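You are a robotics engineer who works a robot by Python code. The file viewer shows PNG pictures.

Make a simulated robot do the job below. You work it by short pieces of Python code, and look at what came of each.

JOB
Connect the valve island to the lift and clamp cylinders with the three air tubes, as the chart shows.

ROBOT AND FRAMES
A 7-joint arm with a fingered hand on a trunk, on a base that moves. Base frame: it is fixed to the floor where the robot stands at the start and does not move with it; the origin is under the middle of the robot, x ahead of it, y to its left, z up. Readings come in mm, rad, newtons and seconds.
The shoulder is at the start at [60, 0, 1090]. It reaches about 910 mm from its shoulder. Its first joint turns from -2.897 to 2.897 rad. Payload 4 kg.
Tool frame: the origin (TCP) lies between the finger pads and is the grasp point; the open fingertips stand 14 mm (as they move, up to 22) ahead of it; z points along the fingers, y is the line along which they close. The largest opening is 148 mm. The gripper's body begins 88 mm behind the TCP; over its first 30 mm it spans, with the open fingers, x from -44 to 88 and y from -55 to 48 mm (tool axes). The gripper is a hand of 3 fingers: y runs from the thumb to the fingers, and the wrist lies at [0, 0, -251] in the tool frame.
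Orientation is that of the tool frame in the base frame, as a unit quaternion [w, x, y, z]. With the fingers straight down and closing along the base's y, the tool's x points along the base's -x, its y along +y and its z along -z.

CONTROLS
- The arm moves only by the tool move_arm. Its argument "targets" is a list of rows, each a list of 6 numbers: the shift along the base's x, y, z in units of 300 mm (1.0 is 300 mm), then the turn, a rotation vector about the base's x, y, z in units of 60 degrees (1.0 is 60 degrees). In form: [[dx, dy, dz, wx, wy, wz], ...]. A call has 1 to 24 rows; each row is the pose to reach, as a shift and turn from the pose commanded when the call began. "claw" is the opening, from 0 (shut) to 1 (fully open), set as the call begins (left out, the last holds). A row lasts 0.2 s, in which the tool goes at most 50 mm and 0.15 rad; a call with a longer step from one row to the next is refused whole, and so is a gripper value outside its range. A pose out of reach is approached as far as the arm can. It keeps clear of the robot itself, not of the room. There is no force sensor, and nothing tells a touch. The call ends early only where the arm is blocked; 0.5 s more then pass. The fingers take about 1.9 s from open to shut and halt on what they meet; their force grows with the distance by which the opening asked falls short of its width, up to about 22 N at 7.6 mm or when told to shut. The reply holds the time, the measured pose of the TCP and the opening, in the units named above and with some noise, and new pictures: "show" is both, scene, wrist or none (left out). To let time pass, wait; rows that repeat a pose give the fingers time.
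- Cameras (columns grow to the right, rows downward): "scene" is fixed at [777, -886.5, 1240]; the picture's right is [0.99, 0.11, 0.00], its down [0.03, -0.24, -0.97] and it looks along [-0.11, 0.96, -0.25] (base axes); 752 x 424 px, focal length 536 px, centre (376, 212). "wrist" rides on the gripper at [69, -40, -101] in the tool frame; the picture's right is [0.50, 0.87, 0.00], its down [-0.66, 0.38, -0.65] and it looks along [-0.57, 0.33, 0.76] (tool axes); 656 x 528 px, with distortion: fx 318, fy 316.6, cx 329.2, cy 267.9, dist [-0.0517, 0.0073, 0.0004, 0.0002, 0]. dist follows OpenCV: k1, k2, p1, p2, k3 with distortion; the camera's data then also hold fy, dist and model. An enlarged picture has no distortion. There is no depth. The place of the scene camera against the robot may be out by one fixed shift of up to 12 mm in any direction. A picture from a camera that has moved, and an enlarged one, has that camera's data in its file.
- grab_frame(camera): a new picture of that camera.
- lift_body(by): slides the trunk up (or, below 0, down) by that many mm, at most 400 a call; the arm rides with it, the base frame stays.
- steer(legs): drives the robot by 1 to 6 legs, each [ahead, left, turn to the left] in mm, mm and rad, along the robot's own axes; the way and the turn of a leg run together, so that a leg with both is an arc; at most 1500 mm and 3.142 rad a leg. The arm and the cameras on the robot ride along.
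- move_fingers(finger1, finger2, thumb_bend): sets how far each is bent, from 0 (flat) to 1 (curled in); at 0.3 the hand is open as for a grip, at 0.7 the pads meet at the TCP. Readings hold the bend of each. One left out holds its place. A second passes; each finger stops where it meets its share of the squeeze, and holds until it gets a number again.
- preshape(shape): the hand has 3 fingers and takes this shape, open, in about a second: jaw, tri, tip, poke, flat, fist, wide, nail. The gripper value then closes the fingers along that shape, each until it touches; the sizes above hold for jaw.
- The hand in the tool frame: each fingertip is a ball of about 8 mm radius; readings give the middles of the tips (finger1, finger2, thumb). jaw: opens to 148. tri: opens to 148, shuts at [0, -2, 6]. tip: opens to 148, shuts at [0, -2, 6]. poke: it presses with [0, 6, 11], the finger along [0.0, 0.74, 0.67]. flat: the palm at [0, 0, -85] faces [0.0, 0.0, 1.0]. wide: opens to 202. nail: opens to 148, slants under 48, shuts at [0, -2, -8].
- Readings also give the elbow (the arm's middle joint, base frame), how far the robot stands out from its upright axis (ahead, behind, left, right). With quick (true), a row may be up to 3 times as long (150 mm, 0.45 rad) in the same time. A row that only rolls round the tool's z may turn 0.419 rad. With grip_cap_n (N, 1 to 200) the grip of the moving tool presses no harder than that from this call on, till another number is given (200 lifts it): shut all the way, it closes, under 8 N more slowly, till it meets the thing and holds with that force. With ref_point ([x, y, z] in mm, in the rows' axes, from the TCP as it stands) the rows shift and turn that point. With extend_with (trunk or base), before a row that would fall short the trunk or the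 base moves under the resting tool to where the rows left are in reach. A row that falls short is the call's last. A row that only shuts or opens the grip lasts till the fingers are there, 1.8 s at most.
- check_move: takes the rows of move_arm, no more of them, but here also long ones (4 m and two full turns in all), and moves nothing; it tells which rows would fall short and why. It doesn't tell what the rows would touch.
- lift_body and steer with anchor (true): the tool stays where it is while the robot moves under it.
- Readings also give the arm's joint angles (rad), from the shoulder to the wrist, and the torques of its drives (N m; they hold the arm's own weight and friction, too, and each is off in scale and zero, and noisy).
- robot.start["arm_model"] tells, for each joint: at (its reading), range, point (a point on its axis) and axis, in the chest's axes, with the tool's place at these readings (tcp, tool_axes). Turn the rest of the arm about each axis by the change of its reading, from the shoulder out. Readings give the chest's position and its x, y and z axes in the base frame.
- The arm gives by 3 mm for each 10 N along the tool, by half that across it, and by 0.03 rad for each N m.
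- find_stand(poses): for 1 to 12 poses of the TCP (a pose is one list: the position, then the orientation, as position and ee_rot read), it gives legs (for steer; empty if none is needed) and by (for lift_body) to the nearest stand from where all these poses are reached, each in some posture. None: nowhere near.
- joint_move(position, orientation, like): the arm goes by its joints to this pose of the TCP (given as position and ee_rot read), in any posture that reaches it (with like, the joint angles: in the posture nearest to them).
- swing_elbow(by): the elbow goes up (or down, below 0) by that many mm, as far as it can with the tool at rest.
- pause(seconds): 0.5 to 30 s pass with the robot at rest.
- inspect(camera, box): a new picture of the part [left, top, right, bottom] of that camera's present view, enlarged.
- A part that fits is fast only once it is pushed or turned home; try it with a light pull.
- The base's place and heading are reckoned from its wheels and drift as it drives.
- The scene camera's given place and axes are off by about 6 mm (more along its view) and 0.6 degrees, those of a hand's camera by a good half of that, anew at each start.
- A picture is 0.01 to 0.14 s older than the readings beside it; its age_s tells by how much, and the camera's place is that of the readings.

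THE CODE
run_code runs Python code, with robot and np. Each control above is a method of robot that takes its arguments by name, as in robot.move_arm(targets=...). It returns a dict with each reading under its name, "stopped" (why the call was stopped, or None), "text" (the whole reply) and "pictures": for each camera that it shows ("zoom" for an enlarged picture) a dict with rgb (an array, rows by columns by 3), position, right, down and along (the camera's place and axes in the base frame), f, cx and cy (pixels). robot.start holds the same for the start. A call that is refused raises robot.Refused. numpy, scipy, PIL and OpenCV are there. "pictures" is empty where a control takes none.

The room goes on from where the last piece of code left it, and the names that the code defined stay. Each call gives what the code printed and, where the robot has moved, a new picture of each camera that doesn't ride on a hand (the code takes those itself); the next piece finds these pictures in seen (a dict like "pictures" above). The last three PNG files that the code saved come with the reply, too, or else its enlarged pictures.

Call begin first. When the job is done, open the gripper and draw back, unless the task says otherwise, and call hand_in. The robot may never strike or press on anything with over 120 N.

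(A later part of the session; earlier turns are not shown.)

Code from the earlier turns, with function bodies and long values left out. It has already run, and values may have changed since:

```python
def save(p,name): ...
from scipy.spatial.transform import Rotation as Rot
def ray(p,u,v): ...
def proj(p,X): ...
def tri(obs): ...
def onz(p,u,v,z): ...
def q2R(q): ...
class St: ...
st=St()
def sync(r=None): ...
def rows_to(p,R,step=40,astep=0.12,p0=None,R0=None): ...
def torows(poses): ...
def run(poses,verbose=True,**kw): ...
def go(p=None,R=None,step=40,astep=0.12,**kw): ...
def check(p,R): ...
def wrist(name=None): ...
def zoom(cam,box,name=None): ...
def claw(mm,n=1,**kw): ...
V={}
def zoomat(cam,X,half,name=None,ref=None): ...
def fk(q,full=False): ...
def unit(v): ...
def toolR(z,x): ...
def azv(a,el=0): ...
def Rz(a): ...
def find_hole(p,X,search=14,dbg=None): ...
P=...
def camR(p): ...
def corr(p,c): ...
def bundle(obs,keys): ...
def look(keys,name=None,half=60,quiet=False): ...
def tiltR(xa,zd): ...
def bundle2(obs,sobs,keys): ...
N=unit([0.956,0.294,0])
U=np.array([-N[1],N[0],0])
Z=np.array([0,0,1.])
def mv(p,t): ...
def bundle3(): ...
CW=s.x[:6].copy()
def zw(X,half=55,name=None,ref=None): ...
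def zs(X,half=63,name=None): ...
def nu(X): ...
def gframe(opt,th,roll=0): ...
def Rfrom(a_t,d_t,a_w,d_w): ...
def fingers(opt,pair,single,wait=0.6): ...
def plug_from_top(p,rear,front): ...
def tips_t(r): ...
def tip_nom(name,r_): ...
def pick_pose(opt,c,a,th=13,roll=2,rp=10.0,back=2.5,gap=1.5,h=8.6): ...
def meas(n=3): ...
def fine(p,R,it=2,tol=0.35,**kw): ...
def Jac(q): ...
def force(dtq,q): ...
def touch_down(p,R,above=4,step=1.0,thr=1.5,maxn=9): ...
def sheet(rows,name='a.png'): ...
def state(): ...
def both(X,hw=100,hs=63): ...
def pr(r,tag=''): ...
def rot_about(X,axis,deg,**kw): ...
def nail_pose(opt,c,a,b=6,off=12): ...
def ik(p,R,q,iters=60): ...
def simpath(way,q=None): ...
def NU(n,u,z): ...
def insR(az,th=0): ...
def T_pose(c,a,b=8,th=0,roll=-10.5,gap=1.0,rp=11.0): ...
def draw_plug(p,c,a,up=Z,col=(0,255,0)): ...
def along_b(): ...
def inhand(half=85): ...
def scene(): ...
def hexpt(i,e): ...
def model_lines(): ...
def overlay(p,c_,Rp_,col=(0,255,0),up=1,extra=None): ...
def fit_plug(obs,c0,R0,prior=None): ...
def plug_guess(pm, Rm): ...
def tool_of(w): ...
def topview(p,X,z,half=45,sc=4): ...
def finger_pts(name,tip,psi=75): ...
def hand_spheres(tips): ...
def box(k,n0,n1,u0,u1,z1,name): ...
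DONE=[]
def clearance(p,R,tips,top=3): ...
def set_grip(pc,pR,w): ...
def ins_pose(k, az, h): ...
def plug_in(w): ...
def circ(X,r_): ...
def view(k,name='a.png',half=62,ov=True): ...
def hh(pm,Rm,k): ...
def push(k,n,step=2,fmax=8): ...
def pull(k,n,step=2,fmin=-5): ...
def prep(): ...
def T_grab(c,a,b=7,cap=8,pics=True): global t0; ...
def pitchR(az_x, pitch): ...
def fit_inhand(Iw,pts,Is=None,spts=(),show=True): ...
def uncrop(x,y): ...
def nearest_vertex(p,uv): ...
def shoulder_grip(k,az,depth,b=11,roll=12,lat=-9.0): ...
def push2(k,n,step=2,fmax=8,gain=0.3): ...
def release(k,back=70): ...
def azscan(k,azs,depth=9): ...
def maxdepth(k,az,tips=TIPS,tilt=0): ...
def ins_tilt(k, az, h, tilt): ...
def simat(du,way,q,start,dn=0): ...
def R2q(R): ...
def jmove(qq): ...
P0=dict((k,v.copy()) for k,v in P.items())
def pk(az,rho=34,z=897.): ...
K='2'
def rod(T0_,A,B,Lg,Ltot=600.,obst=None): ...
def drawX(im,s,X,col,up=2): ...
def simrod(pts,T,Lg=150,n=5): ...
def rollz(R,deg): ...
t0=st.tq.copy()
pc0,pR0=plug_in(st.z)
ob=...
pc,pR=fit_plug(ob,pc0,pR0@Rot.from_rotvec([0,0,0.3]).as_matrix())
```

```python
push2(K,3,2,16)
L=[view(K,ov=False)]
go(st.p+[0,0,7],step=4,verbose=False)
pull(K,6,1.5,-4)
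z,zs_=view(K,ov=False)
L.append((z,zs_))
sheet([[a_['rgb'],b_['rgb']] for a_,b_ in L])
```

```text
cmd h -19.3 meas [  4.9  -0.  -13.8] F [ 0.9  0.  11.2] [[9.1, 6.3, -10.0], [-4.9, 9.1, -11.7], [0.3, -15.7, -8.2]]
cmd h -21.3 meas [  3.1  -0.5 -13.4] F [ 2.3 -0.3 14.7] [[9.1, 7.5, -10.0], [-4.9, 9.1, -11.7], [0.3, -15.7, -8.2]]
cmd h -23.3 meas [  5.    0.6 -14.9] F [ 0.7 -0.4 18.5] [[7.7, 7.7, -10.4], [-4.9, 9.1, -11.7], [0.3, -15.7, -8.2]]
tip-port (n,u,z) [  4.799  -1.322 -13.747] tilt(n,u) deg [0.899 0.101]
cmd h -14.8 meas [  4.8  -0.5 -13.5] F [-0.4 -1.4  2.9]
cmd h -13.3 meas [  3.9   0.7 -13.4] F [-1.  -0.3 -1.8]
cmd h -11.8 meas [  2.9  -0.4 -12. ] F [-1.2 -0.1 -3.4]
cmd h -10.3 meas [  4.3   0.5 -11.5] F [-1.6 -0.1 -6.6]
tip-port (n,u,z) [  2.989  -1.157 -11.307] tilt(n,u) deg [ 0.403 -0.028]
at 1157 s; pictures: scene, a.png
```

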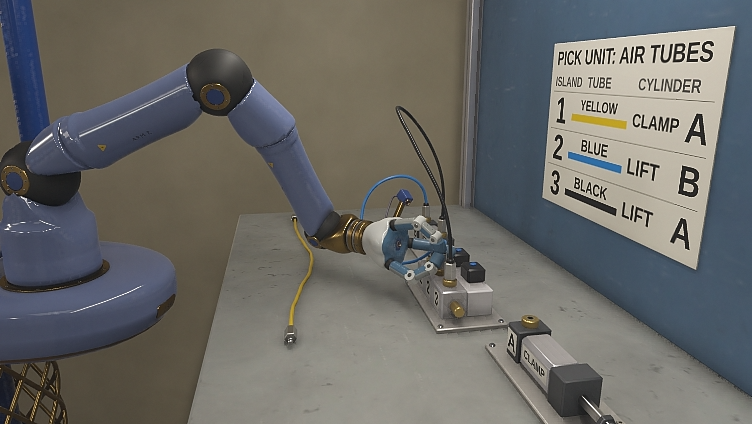

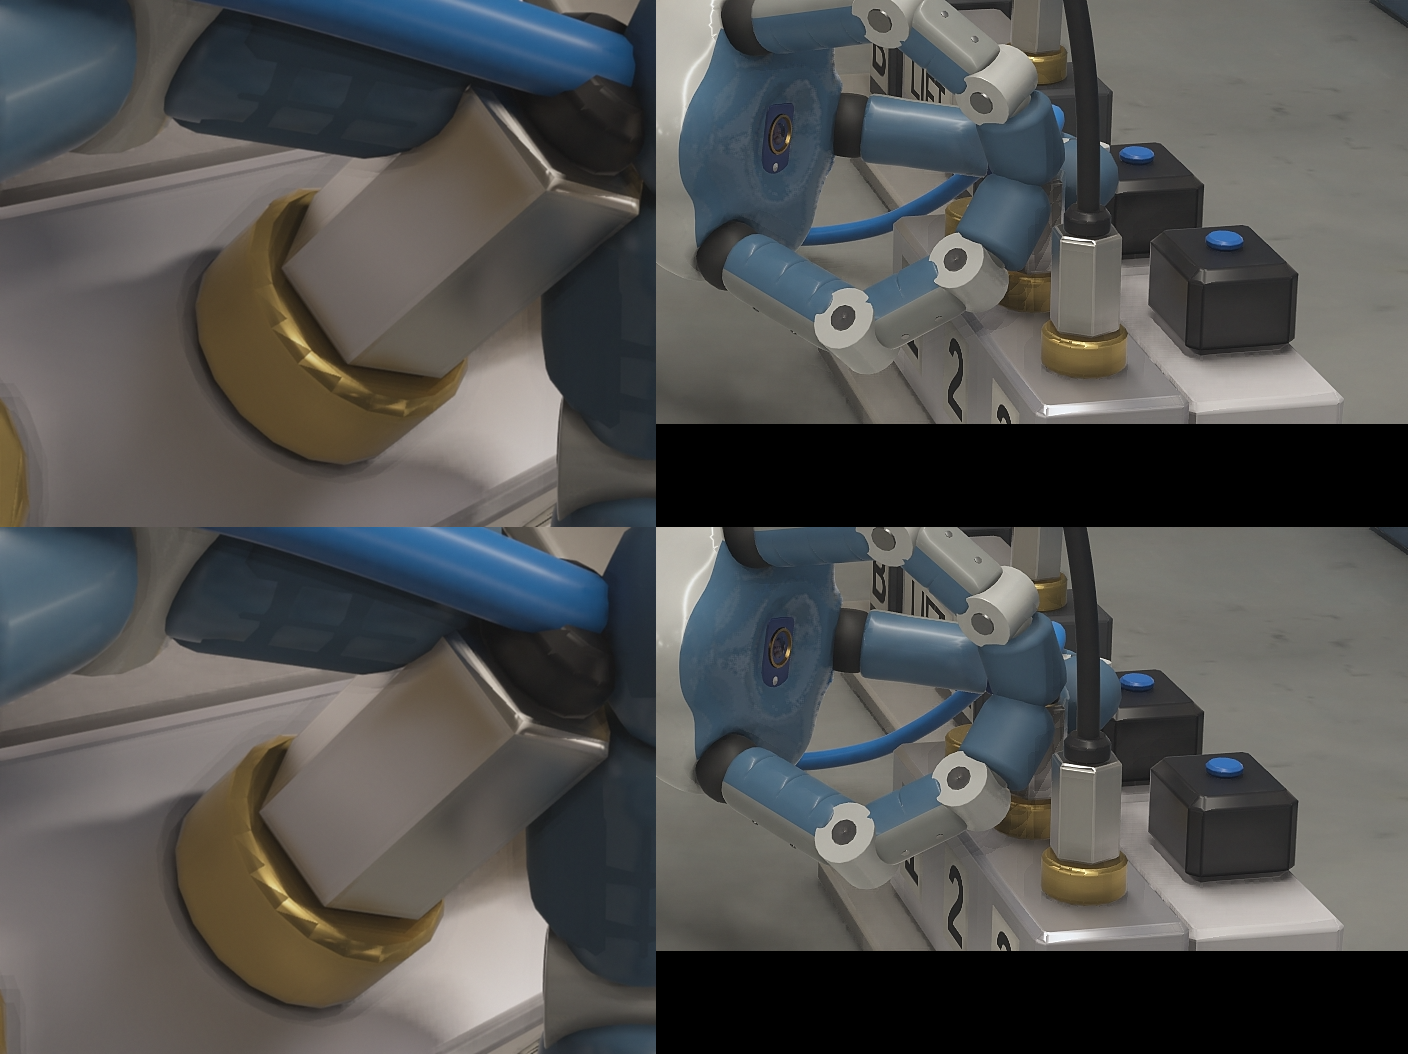

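```python
go(st.p-[0,0,2.5],verbose=False)
pr(claw(8,grip_cap_n=1));pr(claw(20,grip_cap_n=3))
go(st.p+[0,0,5]-N*2,verbose=False);pr(claw(24,grip_cap_n=3))
tips=np.array(st.r['fingertips']);tips[2]=[0,-26,-7];print(clearance(st.p+[0,0,1.6],st.R,tips,3))
pr(robot.move_fingers(thumb_bend=0.54));meas(1)
go(st.p+st.R@np.array([0,1,0])+[0,0,2],verbose=False)
go(st.p-st.R[:,2]*25+[0,0,3],step=6,verbose=False)
L=[[wrist()['rgb'],zs(st.p,100)['rgb']]]
DONE.append(K);sheet(L)
```

```text
1158.2 nail 9.4 [0.74, 0.75, 0.59] [[6.7, 6.6, -9.4], [-5.8, 8.6, -10.1], [-0.3, -17.3, -5.7]]
 1159.3 nail 20.5 [0.7, 0.7, 0.58] [[16.2, 9.8, -7.7], [-15.3, 10.0, -8.0], [-0.4, -18.8, -8.1]]
 1160.6 nail 22.2 [0.69, 0.7, 0.57] [[17.1, 10.6, -8.8], [-17.1, 9.1, -8.5], [-0.4, -18.8, -8.1]]
[(1.7, 'sol1', 'thumb_b.1'), (3.8, 'manif', 'finger2.1'), (7.9, 'port2', 'finger2.0')]
 1161.6 fingers 22.4 [0.69, 0.69, 0.55] [[17.1, 10.6, -8.8], [-17.1, 9.1, -8.5], [0.0, -24.0, -7.2]]
at 1165 s; pictures: scene, a.png
```

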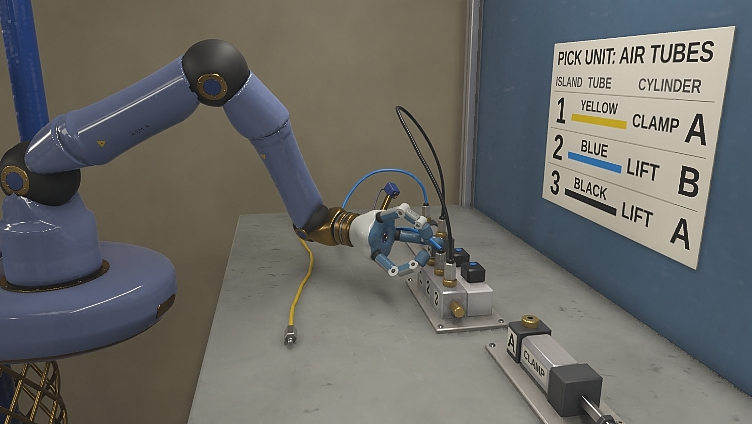

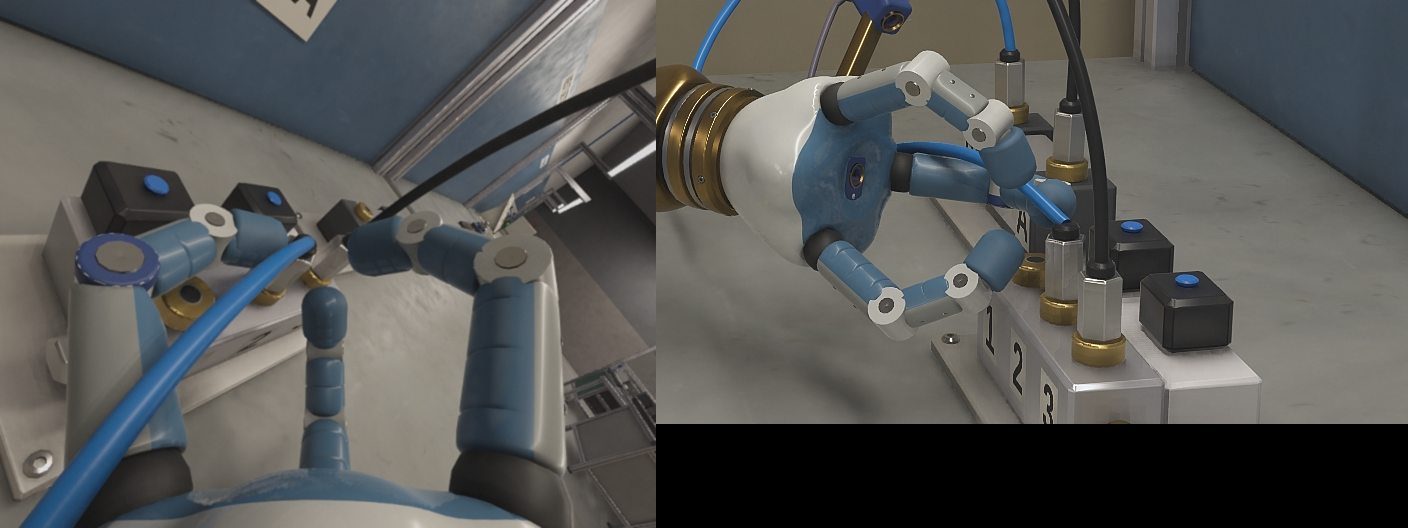

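```python
L=[]
go(st.p-st.R[:,2]*35-N*10,step=8,verbose=False);L.append([wrist()['rgb'],zs(st.p,130)['rgb']])
go(st.p-st.R[:,2]*20-N*45,step=8,verbose=False);L.append([wrist()['rgb'],zs(st.p,130)['rgb']])
print(nu(st.p));sheet(L)
```

```text
[ 623.857 -240.775  978.777]
at 1168 s; pictures: scene, a.png
```

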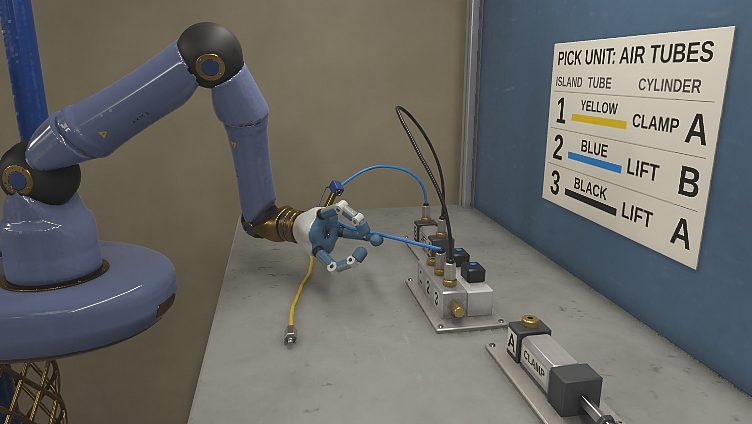

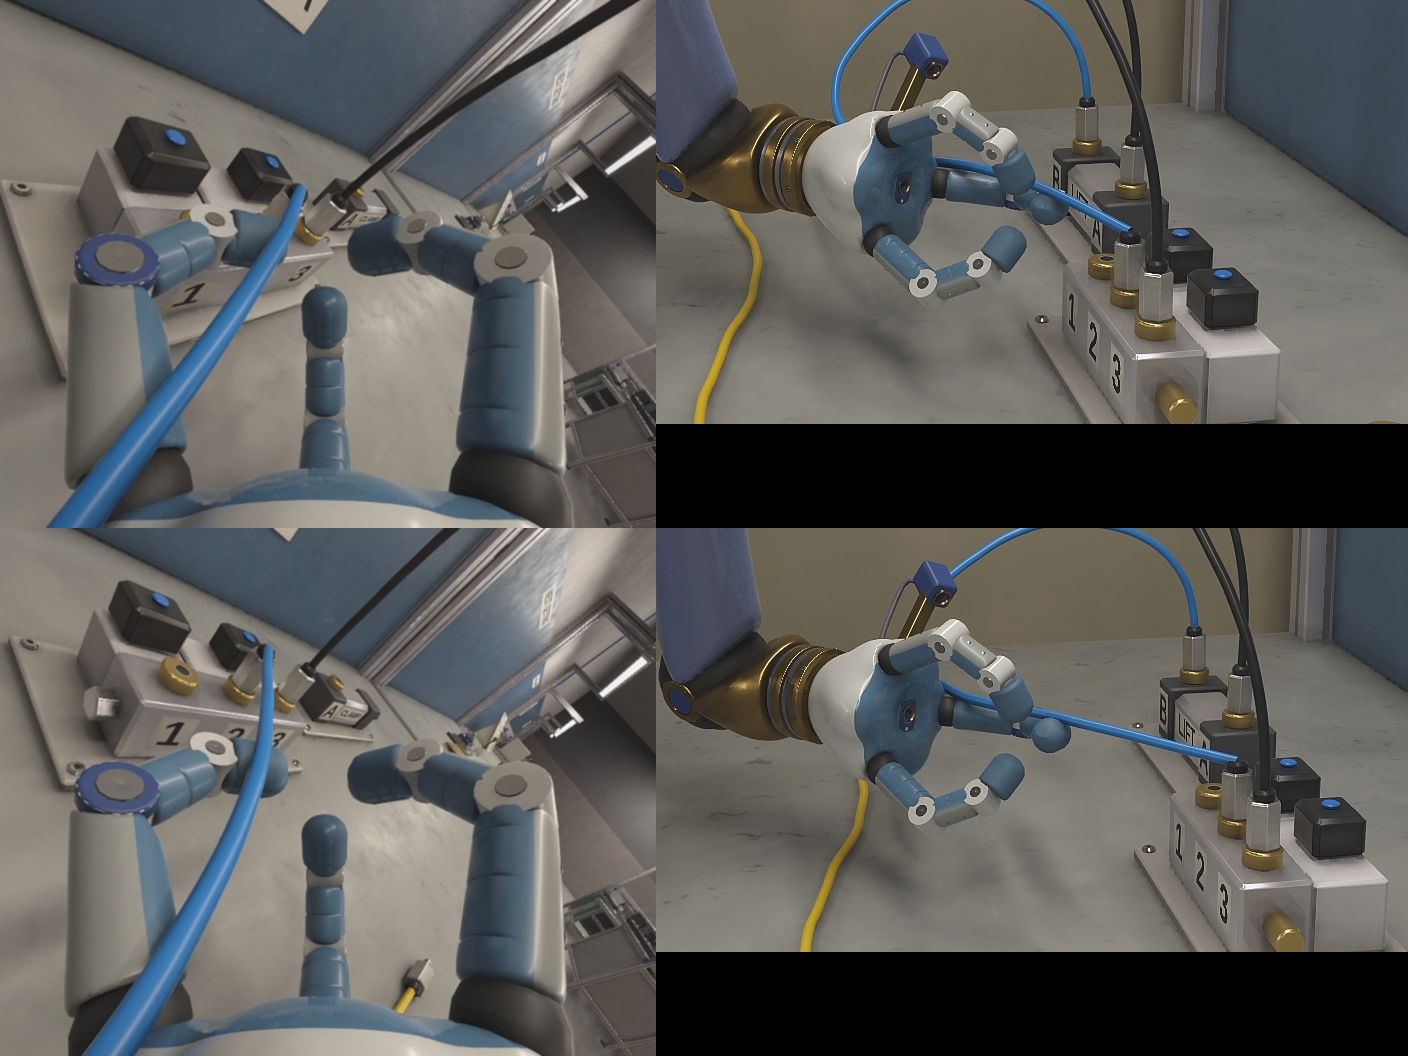

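```python
L=[]
W2=[(NU(615,-325,980),insR(-45)),(NU(600,-335,985),rollz(insR(-45),-55))]
simpath(W2)
for p_,R_ in W2:
    go(p_,R_,step=10,astep=0.08);L.append([wrist()['rgb'],zs(st.p,140)['rgb']])
sheet(L)
```

```text
[ 683. -130.  980.] [ 0.12  0.86  0.42  2.26  0.62 -1.71  1.28] err 0.0 elbow [ 422. -119. 1285.]
[ 672. -144.  985.] [-0.11  0.78  0.14  2.32  0.69 -1.59  0.5 ] err 0.0 elbow [ 405.  -68. 1305.]
t 1170.2 pos [683.3, -130.1, 980.3] err [-0.063 -0.234  0.3  ] ea 0.007 open 23.4 q [0.141, 0.867, 0.442, 2.264, 0.606, -1.721, 1.265]
t 1173.2 pos [672.5, -145.8, 985.3] err [ 0.535 -1.967  0.3  ] ea 0.002 open 23.4 q [-0.047, 0.785, 0.201, 2.316, 0.67, -1.623, 0.469]
at 1173 s; pictures: scene, a.png
```

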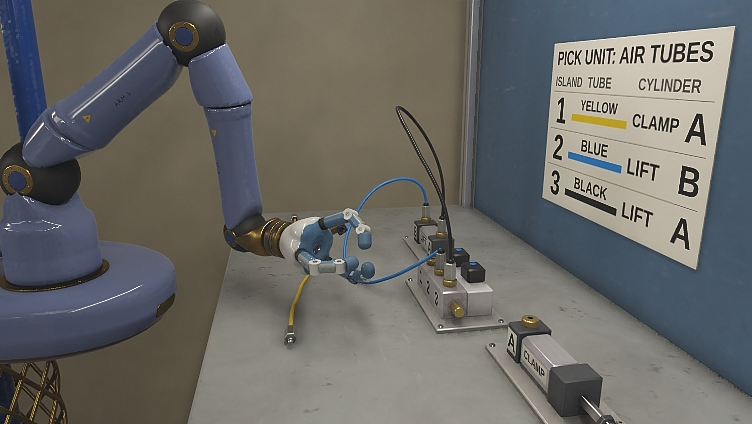

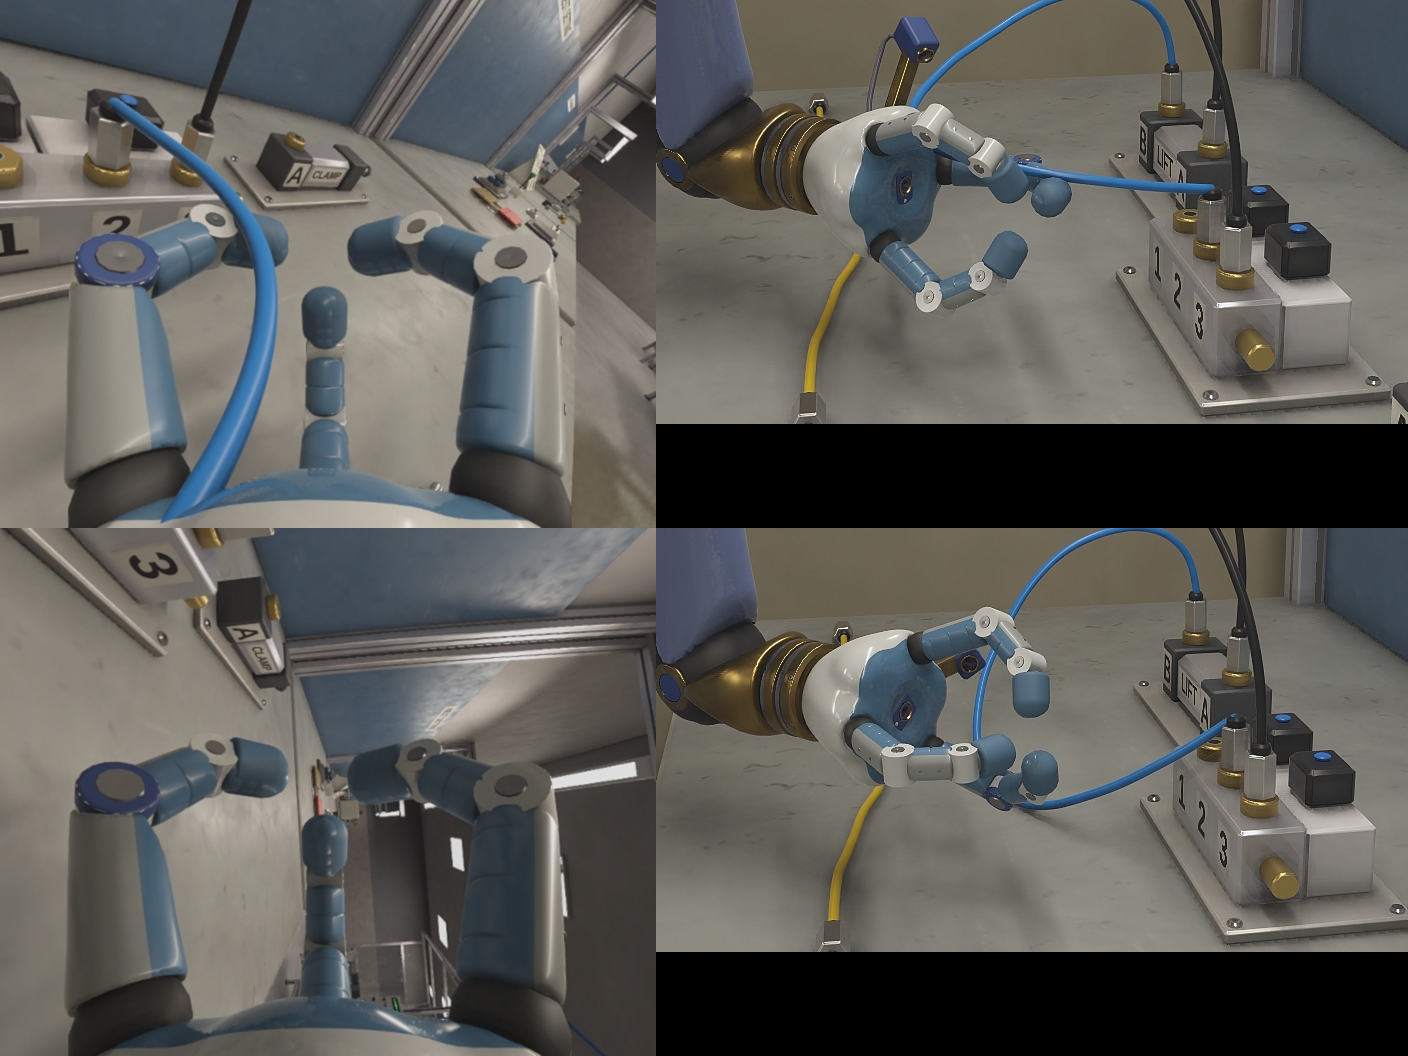

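```python
P[K]=P0[K].copy()
cY=NU(490,-366,888)
W2=[(NU(590,-340,1070),insR(-35)),(NU(590,-340,1090),pitchR(-10,65)),(NU(540,-340,1080),pitchR(-8,35)),(NU(500,-350,1050),pitchR(20,15)),(cY+[0,0,130],tiltR(105,-Z))]
simpath(W2)
```

```text
[ 664. -152. 1070.] [ 0.24  0.47  0.36  2.49  0.4  -1.44  1.34] err 0.0 elbow [ 326. -133. 1375.]
[ 664. -152. 1090.] [ 0.4   0.08  0.37  2.38  0.33 -0.47  1.31] err 0.3 elbow [ 207. -113. 1423.]
[ 616. -166. 1080.] [ 0.92  0.01  0.79  2.13 -0.02  0.4   1.6 ] err 0.4 elbow [ 183. -109. 1426.]
[ 581. -188. 1050.] [ 0.97  0.21  0.77  1.92 -0.01  0.85  1.01] err 0.1 elbow [ 221. -167. 1414.]
[ 576. -206. 1018.] [ 0.96  0.49  0.95  1.76 -0.44  1.13 -0.13] err 0.0 elbow [ 270. -230. 1378.]
at 1173 s; pictures: none, as the robot has not moved
```

```python
for p_,R_ in W2: go(p_,R_,step=25,astep=0.1)
prep()
fine(cY+[0,0,56]+azv(105)*14,tiltR(105,-Z),step=20)
w=corr(wrist(),CW);V['y1']=zw(cY,50,None,w);sheet([[w['rgb'],V['y1']['rgb']]]);print(st.r['elbow'])
```

```text
t 1175.6 pos [663.6, -152.7, 1071.1] err [-0.277 -1.148  1.1  ] ea 0.005 open 23.4 q [0.26, 0.475, 0.38, 2.485, 0.389, -1.445, 1.335]
t 1177.1 pos [664.8, -153.0, 1091.6] err [ 0.923 -1.448  1.6  ] ea 0.001 open 23.5 q [0.401, 0.079, 0.377, 2.377, 0.342, -0.466, 1.3]
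t 1179.9 pos [615.4, -168.4, 1081.0] err [-0.685 -2.151  1.   ] ea 0.005 open 23.5 q [1.798, -0.302, 1.484, 2.128, 0.75, 0.52, 0.922]
t 1181.5 pos [581.0, -188.7, 1049.9] err [ 0.208 -1.135 -0.1  ] ea 0.003 open 23.5 q [2.4, -0.358, 1.913, 1.916, 0.635, 0.997, 0.464]
t 1185.3 pos [575.7, -206.9, 1018.5] err [-0.237 -1.102  0.5  ] ea 0.003 open 23.5 q [2.574, -0.55, 2.056, 1.754, 0.527, 1.166, -0.937]
 1189.5 nail 8.1 [0.74, 0.74, 0.61] [[9.1, 4.8, -10.3], [-8.6, 5.3, -9.7], [0.2, -12.1, -8.1]]
 1193.2 fingers 28.9 [0.73, 0.73, 0.44] [[10.3, 5.7, -8.3], [-10.7, 5.8, -8.2], [0.3, -36.7, -2.3]]
fine [ 573.3  -192.    942.85] err [ 0.987  0.275 -1.15 ] rot err [ 0.     0.    -0.207] q [2.562, -0.67, 2.091, 1.874, 0.688, 1.014, -1.03]
[349.6, -7.0, 1342.8]
at 1198 s; pictures: scene, a.png
```

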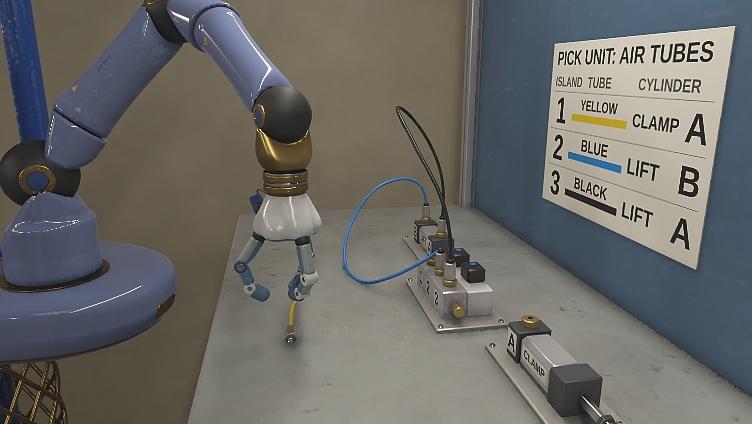

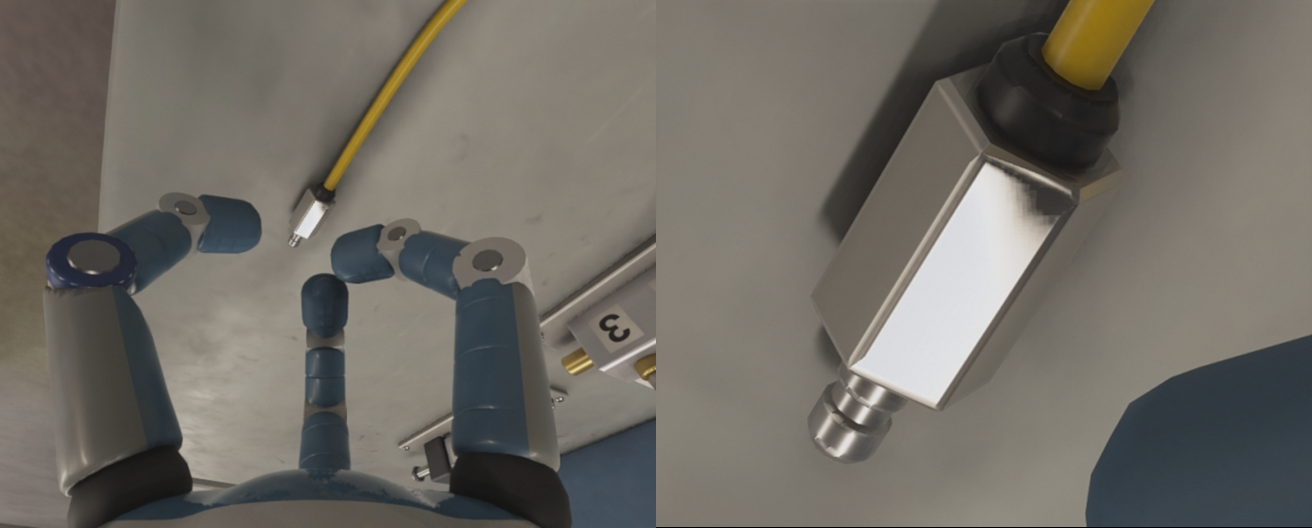

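```python
go(NU(440,-260,1090),tiltR(105,-Z),step=25)
qa=np.array(st.r['joint angles']);qb,e=ik(st.p,st.R,[0,0.1,-0.2,2,0,1,-0.4],200);print(qa,qb,e)
for s_ in np.linspace(0,1,6):
    qq=qa+(qb-qa)*s_;o=fk(qq);print(round(s_,1),qq.round(2),nu(o[0]+st.r['chest position']).round(),nu(o[1][:,2]).round(2))
```

```text
t 1200.5 pos [497.6, -120.4, 1089.9] err [ 0.612 -1.222 -0.1  ] ea 0.004 open 28.9 q [1.74, -0.29, 1.477, 1.944, 0.305, 1.239, -0.627]
[ 1.74  -0.29   1.477  1.944  0.305  1.239 -0.627] [-0.084  0.008 -0.136  1.943  0.001  1.191 -0.313] 0.0787103844944546
0.0 [ 1.74 -0.29  1.48  1.94  0.3   1.24 -0.63] [ 439. -261. 1091.] [ 0. -0. -1.]
0.2 [ 1.38 -0.23  1.15  1.94  0.24  1.23 -0.56] [ 437. -257. 1119.] [ 0.07 -0.02 -1.  ]
0.4 [ 1.01 -0.17  0.83  1.94  0.18  1.22 -0.5 ] [ 435. -257. 1131.] [ 0.11 -0.   -0.99]
0.6 [ 0.65 -0.11  0.51  1.94  0.12  1.21 -0.44] [ 435. -258. 1126.] [ 0.1   0.02 -0.99]
0.8 [ 0.28 -0.05  0.19  1.94  0.06  1.2  -0.38] [ 437. -260. 1111.] [ 0.06  0.03 -1.  ]
1.0 [-0.08  0.01 -0.14  1.94  0.    1.19 -0.31] [ 440. -260. 1090.] [ 0. -0. -1.]
at 1200 s; pictures: scene
```

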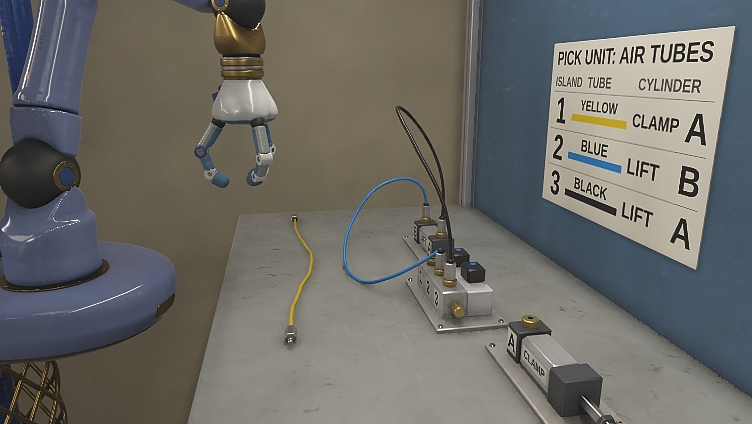

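```python
jmove(qa+(qb-qa)*0.5);jmove(qb)
go(cY+[0,0,130],tiltR(105,-Z),step=25)
fine(cY+[0,0,56]+azv(105)*14,tiltR(105,-Z),step=20)
WY=[(NU(470,-480,950),tiltR(105,-Z)),(NU(460,-660,980),tiltR(100,-Z)),(NU(500,-660,1010),rollz(insR(-10,45),-90)),(NU(540,-650,1010),rollz(insR(-25),-85)),(NU(620,-610,1020),rollz(insR(-45),-50)),(NU(700,-550,1035),insR(-50)),(P['cA']+[0,0,85],insR(-50)),(P['cA']+[0,0,25],insR(-50))]
simpath(WY)
w=corr(wrist(),CW);V['y1']=zw(cY,50,None,w);sheet([[V['y1']['rgb']]])
```

```text
[ 0.83 -0.14  0.67  1.94  0.15  1.21 -0.47] -> [0.813, -0.143, 0.66, 1.943, 0.148, 1.216, -0.463] [ 436. -257. 1132.] [84.1, -101.5, 1090.2] None
[-0.08  0.01 -0.14  1.94  0.    1.19 -0.31] -> [0.311, 0.003, 0.262, 1.946, 0.0, 1.192, -0.311] [ 440. -261. 1090.] [84.1, -101.6, 1090.3] None
t 1206.9 pos [576.2, -204.4, 1019.6] err [0.263 1.398 1.6  ] ea 0.003 open 28.9 q [0.384, 0.335, 0.185, 1.752, -0.066, 1.061, -0.442]
fine [ 572.4 -190.9  943.8] err [ 0.087  1.375 -0.2  ] rot err [ 0.091 -0.07  -0.046] q [0.349, 0.426, 0.175, 1.876, -0.094, 0.846, -0.391]
[ 590. -321.  950.] [ 0.55  0.57  0.13  1.61 -0.09  0.97 -0.65] err 0.0 elbow [ 327. -209. 1355.]
[ 634. -496.  980.] [ 0.71  1.    0.09  0.71 -0.07  1.43 -0.82] err 0.1 elbow [ 376. -296. 1241.]
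[ 672. -484. 1010.] [ 1.21  0.76  0.57  1.44  0.46  0.61 -1.33] err 0.1 elbow [ 251. -333. 1314.]
[ 707. -463. 1010.] [ 1.71  1.93  1.63  1.83  0.25 -0.26 -2.09] err 0.2 elbow [ 136. -419.  974.]
[ 772. -401. 1020.] [ 1.33  2.03  1.74  1.87 -0.21 -0.96 -1.21] err 0.2 elbow [ 251. -388.  946.]
[ 831. -320. 1035.] [ 0.99  1.97  1.79  1.72 -0.28 -1.22 -0.27] err 0.1 elbow [ 345. -344.  966.]
[ 898. -230. 1029.] [ 0.68  1.86  1.74  1.43 -0.28 -1.28 -0.13] err 0.1 elbow [ 419. -277. 1001.]
[ 898. -230.  969.] [ 0.68  1.9   1.64  1.37 -0.34 -1.26  0.  ] err 0.0 elbow [ 416. -273.  983.]
at 1212 s; pictures: scene, a.png
```

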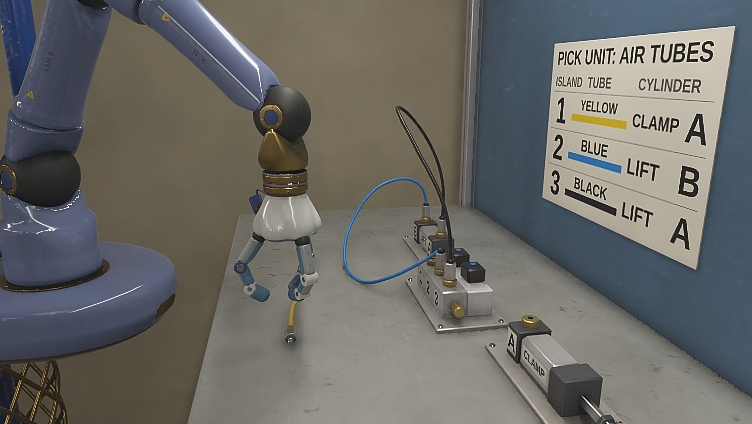

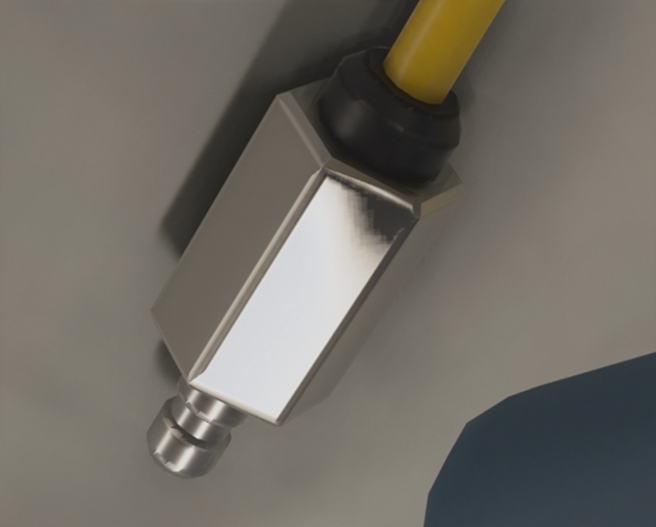

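```python
for az in (-44,-48,-52):
    WY=[(NU(470,-480,950),tiltR(100,-Z)),(NU(460,-640,970),rollz(insR(az,89),-90)),(NU(480,-660,1000),rollz(insR(az,45),-90)),(NU(520,-660,1010),rollz(insR(az,0),-85)),(NU(620,-610,1020),rollz(insR(-50),-45)),(NU(700,-550,1035),insR(-50)),(P['cA']+[0,0,85],insR(-50)),(P['cA']+[0,0,25],insR(-50))]
    simpath(WY);print()
```

```text
[ 590. -321.  950.] [ 0.54  0.57  0.11  1.61 -0.07  0.96 -0.57] err 0.0 elbow [ 328. -207. 1355.]
[ 628. -477.  970.] [ 0.64  0.9  -0.04  0.94  0.04  1.29 -0.21] err 0.0 elbow [ 373. -274. 1271.]
[ 653. -490. 1000.] [ 0.98  0.55  0.34  1.77  0.29  0.09 -0.57] err 0.3 elbow [ 268. -265. 1360.]
[ 691. -478. 1010.] [ 1.42  1.12  0.94  1.98 -0.34 -1.01 -0.59] err 0.2 elbow [ 220. -407. 1217.]
[ 772. -401. 1020.] [ 1.21  1.37  1.2   1.86 -0.07 -1.2  -0.34] err 0.0 elbow [ 294. -400. 1146.]
[ 831. -320. 1035.] [ 1.01  1.61  1.46  1.72 -0.09 -1.29  0.11] err 0.0 elbow [ 354. -367. 1072.]
[ 898. -230. 1029.] [ 0.68  1.62  1.46  1.43 -0.06 -1.32  0.13] err 0.0 elbow [ 427. -286. 1070.]
[ 898. -230.  969.] [ 0.66  1.7   1.37  1.37 -0.14 -1.31  0.22] err 0.0 elbow [ 429. -278. 1041.]

[ 590. -321.  950.] [ 0.54  0.57  0.11  1.61 -0.07  0.96 -0.57] err 0.0 elbow [ 328. -207. 1355.]
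[ 628. -477.  970.] [ 0.63  0.9  -0.06  0.94  0.05  1.29 -0.14] err 0.0 elbow [ 374. -273. 1271.]
[ 653. -490. 1000.] [ 0.87  0.53  0.22  1.78  0.23  0.07 -0.4 ] err 0.2 elbow [ 280. -249. 1363.]
[ 691. -478. 1010.] [ 1.18  0.94  0.66  1.99 -0.2  -1.14 -0.36] err 0.1 elbow [ 274. -361. 1265.]
[ 772. -401. 1020.] [ 1.08  1.14  0.95  1.86  0.02 -1.21 -0.06] err 0.0 elbow [ 319. -365. 1212.]
[ 831. -320. 1035.] [ 0.96  1.38  1.24  1.72  0.04 -1.3   0.37] err 0.0 elbow [ 364. -354. 1141.]
[ 898. -230. 1029.] [ 0.64  1.45  1.24  1.43  0.1  -1.32  0.32] err 0.0 elbow [ 433. -276. 1120.]
[ 898. -230.  969.] [ 0.61  1.54  1.17  1.37  0.01 -1.32  0.4 ] err 0.0 elbow [ 439. -268. 1087.]

[ 590. -321.  950.] [ 0.54  0.57  0.11  1.61 -0.07  0.96 -0.57] err 0.0 elbow [ 328. -207. 1355.]
[ 628. -477.  970.] [ 0.63  0.9  -0.07  0.94  0.06  1.29 -0.08] err 0.0 elbow [ 375. -272. 1271.]
[ 653. -490. 1000.] [ 0.73  0.52  0.08  1.79  0.16  0.06 -0.22] err 0.1 elbow [ 293. -231. 1365.]
[ 691. -478. 1010.] [ 0.89  0.83  0.34  1.99 -0.04 -1.21 -0.15] err 0.0 elbow [ 326. -304. 1292.]
[ 772. -401. 1020.] [ 0.87  0.95  0.64  1.86  0.11 -1.19  0.24] err 0.0 elbow [ 349. -309. 1263.]
[ 831. -320. 1035.] [ 0.82  1.13  0.94  1.72  0.2  -1.26  0.67] err 0.0 elbow [ 380. -312. 1213.]
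[ 898. -230. 1029.] [ 0.54  1.25  0.95  1.43  0.29 -1.28  0.55] err 0.0 elbow [ 439. -244. 1177.]
[ 898. -230.  969.] [ 0.51  1.36  0.89  1.37  0.21 -1.3   0.62] err 0.0 elbow [ 450. -239. 1139.]
at 1212 s; pictures: none, as the robot has not moved
```

```python
c,a=plug_from_top(V['y1'],[(324,165),(421,204)],[(188,381),(279,424)]);print(nu(c))
L=T_grab(c,a,b=3.7);sheet(L)
```

```text
plug c [ 573.361 -206.153  888.   ] az -75.2 len 25.2 w 8.7 9.1
[ 487.434 -365.582  888.   ]
fine [ 579.8 -200.3  890.5] err [-1.998 -0.202 -0.328] rot err [ 0.208 -0.187  0.175] q [0.291, 0.609, 0.133, 1.761, -0.162, 0.888, -0.332]
fine [ 583.1  -198.55  882.2 ] err [ 1.302  1.548 -1.628] rot err [ 0.187 -0.027  0.174] q [0.288, 0.627, 0.129, 1.761, -0.164, 0.874, -0.326]
touch [ 583.2 -198.5  880.4] [ 1.402  1.598 -0.428] [ 0.368 -0.21   2.589] [7.9, 7.9, 8.8]
b 4.901429277813611
b 4.417995176483136
 1227.8 nail 18.1 [0.73, 0.73, 0.54] [[10.3, 5.7, -8.3], [-10.7, 5.8, -8.2], [0.1, -24.1, -6.9]]
[ 582.8  -199.1   880.65] F [-0.497 -0.291  2.65 ] [0.73, 0.73, 0.54] [[9.9, 6.2, -9.2], [-9.4, 5.8, -8.9], [-0.1, -25.0, -8.2]] [9.0, 8.8, 11.8]
[ 583.6 -198.7  880.5] F [-1.939 -0.568  4.703] [0.73, 0.73, 0.53] [[8.8, 6.4, -8.6], [-9.4, 5.8, -8.9], [-0.1, -25.0, -8.2]] [9.0, 9.3, 8.9]
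 1231.3 nail 15.7 [0.75, 0.75, 0.54] [[7.3, 5.2, -10.7], [-6.9, 4.4, -10.1], [0.8, -23.9, -8.2]]
[ 583.4 -200.3  879.3] F [-1.485 -0.187  3.598] [0.75, 0.75, 0.55] [[5.8, 5.1, -9.4], [-5.5, 5.3, -10.4], [0.0, -21.6, -8.2]] [8.6, 9.6, 7.7]
[ 584.3  -198.75  891.4 ] F [-1.216 -0.008  2.277] [0.75, 0.75, 0.55] [[5.8, 5.1, -9.4], [-5.5, 5.3, -10.4], [-0.5, -23.7, -7.1]] [20.7, 21.7, 18.7]
at 1234 s; pictures: scene, a.png
```

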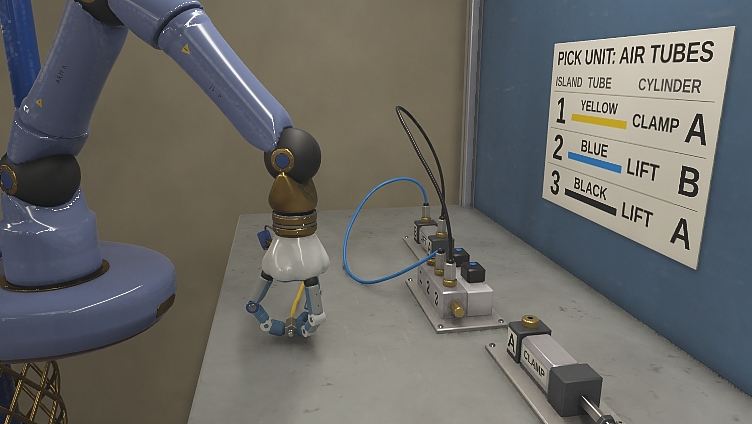

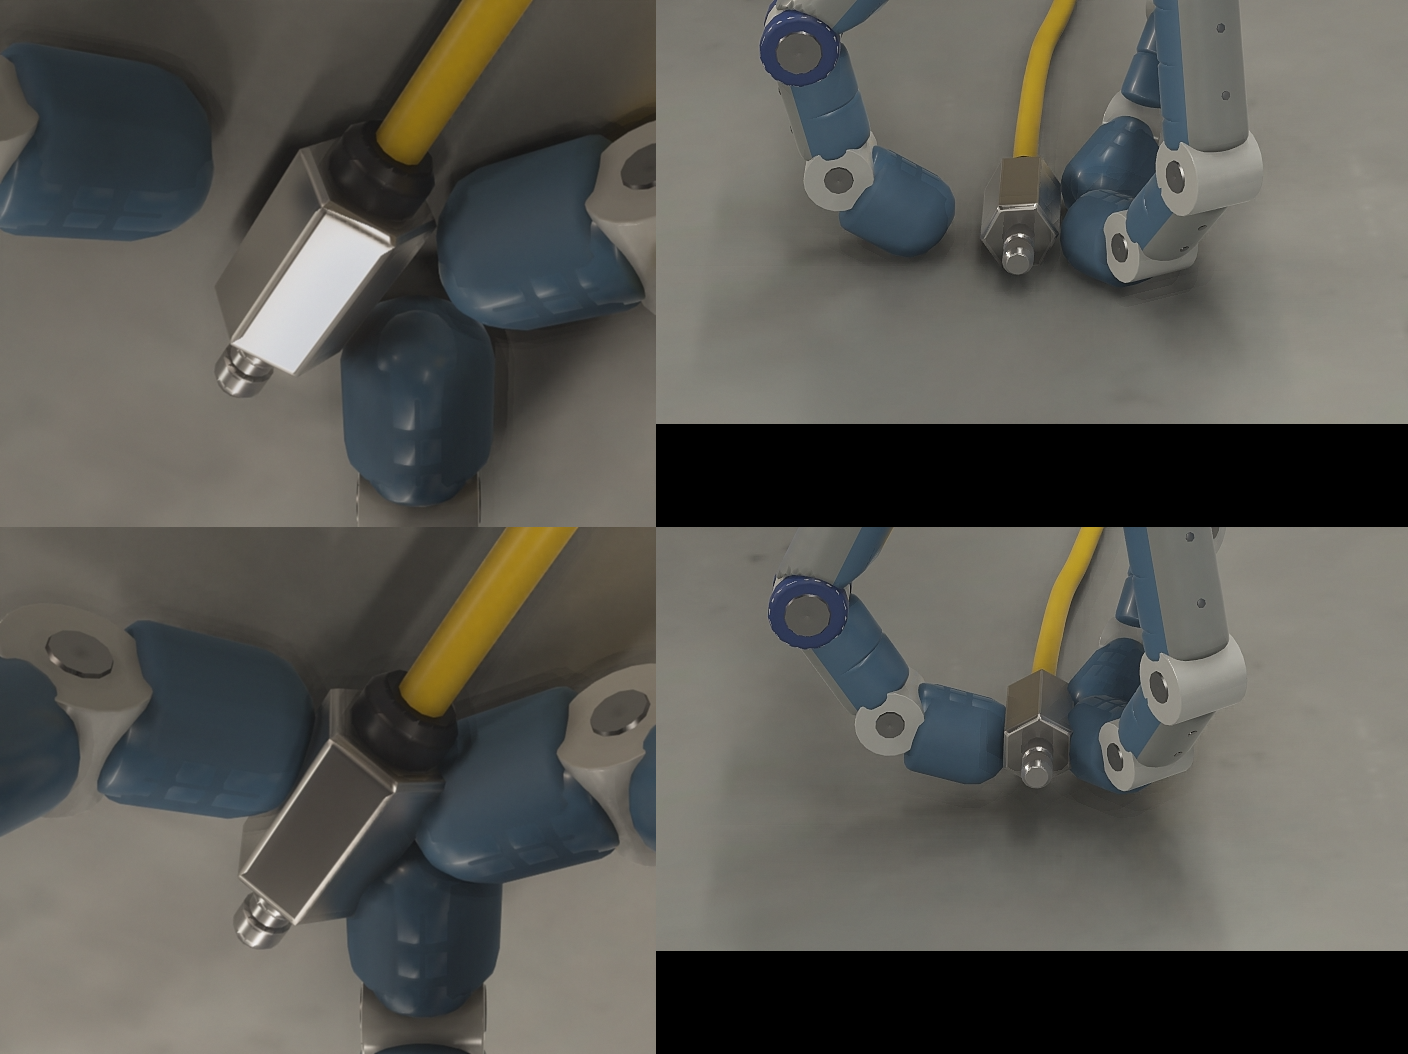

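```python
pr(claw(0,grip_cap_n=14));pr(claw(0,grip_cap_n=200));meas(2);print(st.tips)
go(st.p+[0,0,15],step=8);meas(1)
L=[[inhand(70)['rgb'],zs(st.p+st.R@np.array([-8,-9,-8]))['rgb']]]
go(NU(470,-480,950),tiltR(100,-Z),step=12,astep=0.06);meas(1);print(st.tips)
L.append([inhand(70)['rgb'],zs(st.p+st.R@np.array([-8,-9,-8]))['rgb']]);sheet(L)
```

```text
1234.5 nail 13.6 [0.75, 0.75, 0.55] [[5.8, 5.1, -9.4], [-5.9, 3.7, -10.6], [-0.5, -21.6, -7.8]]
 1235.2 nail 11.9 [0.76, 0.75, 0.55] [[6.2, 3.9, -10.8], [-5.9, 3.7, -10.6], [-0.5, -21.6, -7.8]]
[[  6.2   3.9 -10.8]
 [ -5.9   3.7 -10.6]
 [  0.1 -22.3  -6. ]]
t 1236.9 pos [581.8, -200.0, 905.3] err [-1.955  0.53  -0.35 ] ea 0.003 open 10.5 q [0.344, 0.529, 0.162, 1.848, -0.12, 0.784, -0.379]
t 1239.9 pos [589.4, -320.2, 950.3] err [-0.93  0.44  0.3 ] ea 0.004 open 10.5 q [0.539, 0.56, 0.12, 1.623, -0.082, 0.963, -0.565]
[[  6.2   3.9 -10.8]
 [ -5.9   3.7 -10.6]
 [  1.1 -22.4  -7.9]]
at 1240 s; pictures: scene, a.png
```

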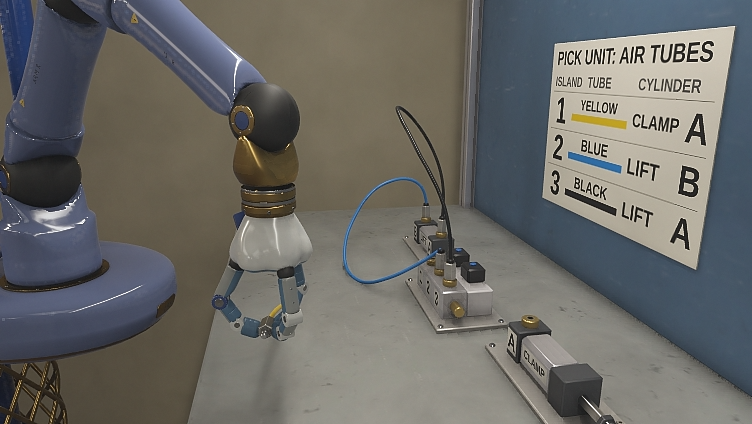

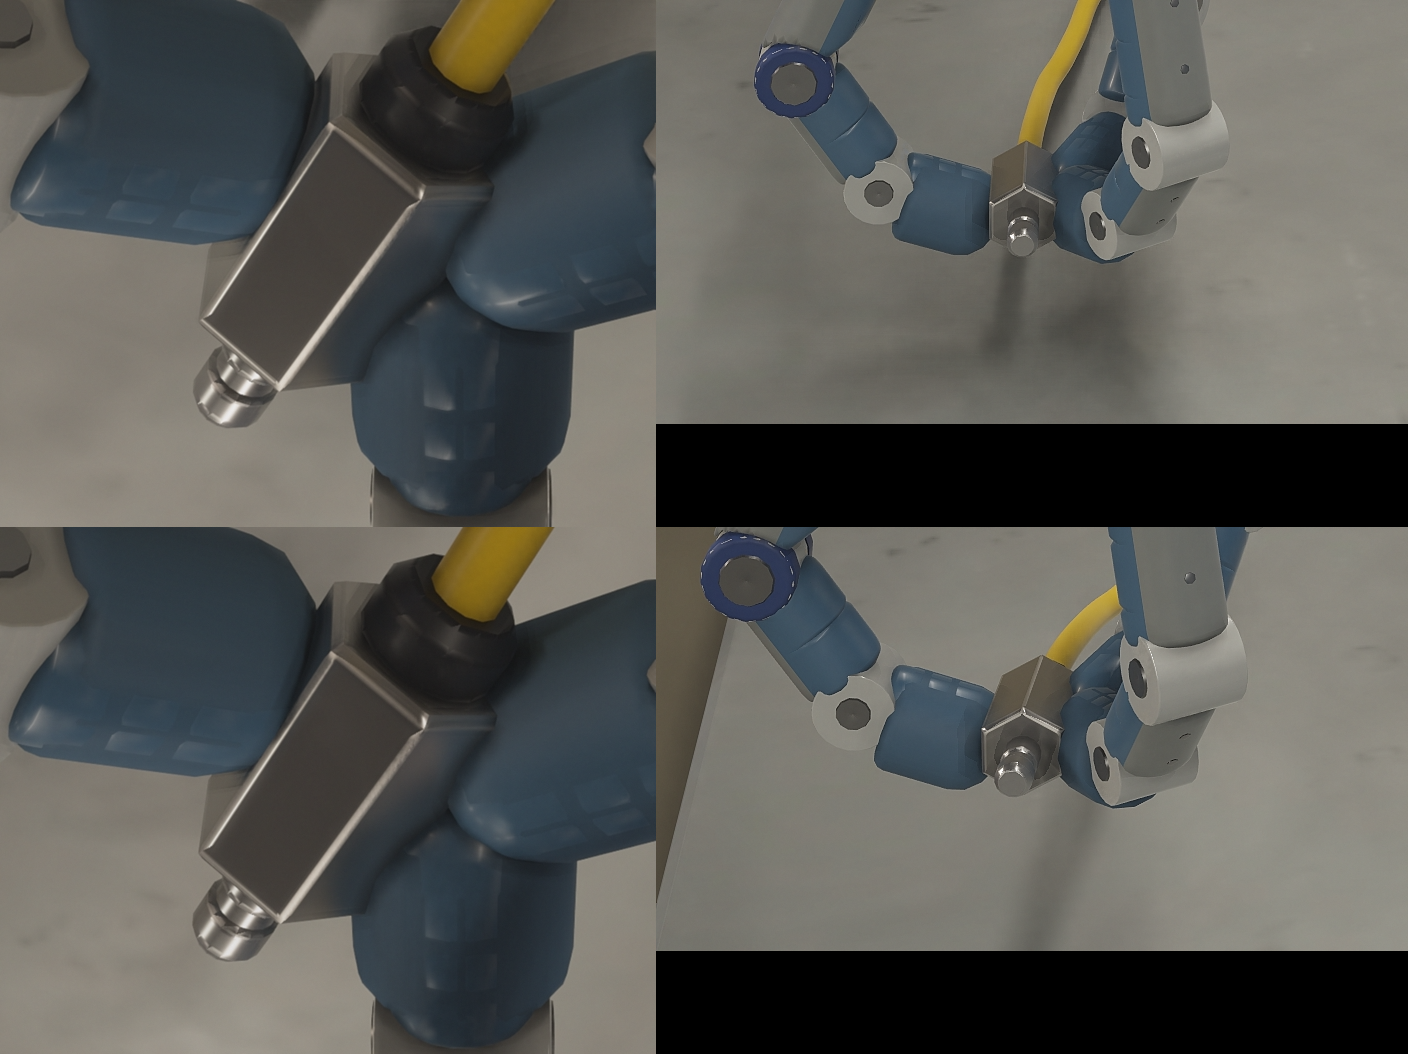

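```python
az=-55
WY=[(NU(460,-630,970),rollz(insR(az,89),-90)),(NU(480,-650,1000),rollz(insR(az,45),-90)),(NU(520,-640,1020),rollz(insR(az,0),-80))]
simpath(WY)
L=[]
for p_,R_ in WY:
    go(p_,R_,step=12,astep=0.06)
meas(1);print(st.tips,st.r['elbow'])
L.append([inhand(70)['rgb'],wrist()['rgb']]);sheet(L)
```

```text
[ 625. -467.  970.] [ 0.61  0.87 -0.08  1.01  0.06  1.25 -0.02] err 0.0 elbow [ 372. -264. 1281.]
[ 650. -480. 1000.] [ 0.59  0.49 -0.06  1.82  0.08  0.04 -0.05] err 0.0 elbow [ 302. -210. 1369.]
[ 685. -459. 1020.] [ 0.6   0.75  0.08  2.05  0.12 -1.24  0.08] err 0.0 elbow [ 357. -245. 1312.]
t 1243.7 pos [624.9, -467.0, 970.7] err [ 0.036 -0.047  0.7  ] ea 0.004 open 9.9 q [0.607, 0.859, -0.084, 1.016, 0.063, 1.253, -0.019]
t 1246.7 pos [649.6, -479.0, 1000.4] err [-0.259  1.191  0.4  ] ea 0.006 open 9.9 q [0.59, 0.489, -0.056, 1.826, 0.084, 0.044, -0.054]
t 1250.0 pos [685.9, -457.7, 1020.2] err [0.747 1.175 0.2  ] ea 0.003 open 10.0 q [0.552, 0.745, 0.024, 2.056, 0.138, -1.236, 0.112]
[[  4.9   5.1  -9.6]
 [ -6.4   4.9  -8.6]
 [ -0.3 -20.3  -7.9]] [363.6, -232.0, 1313.6]
at 1251 s; pictures: scene, a.png
```

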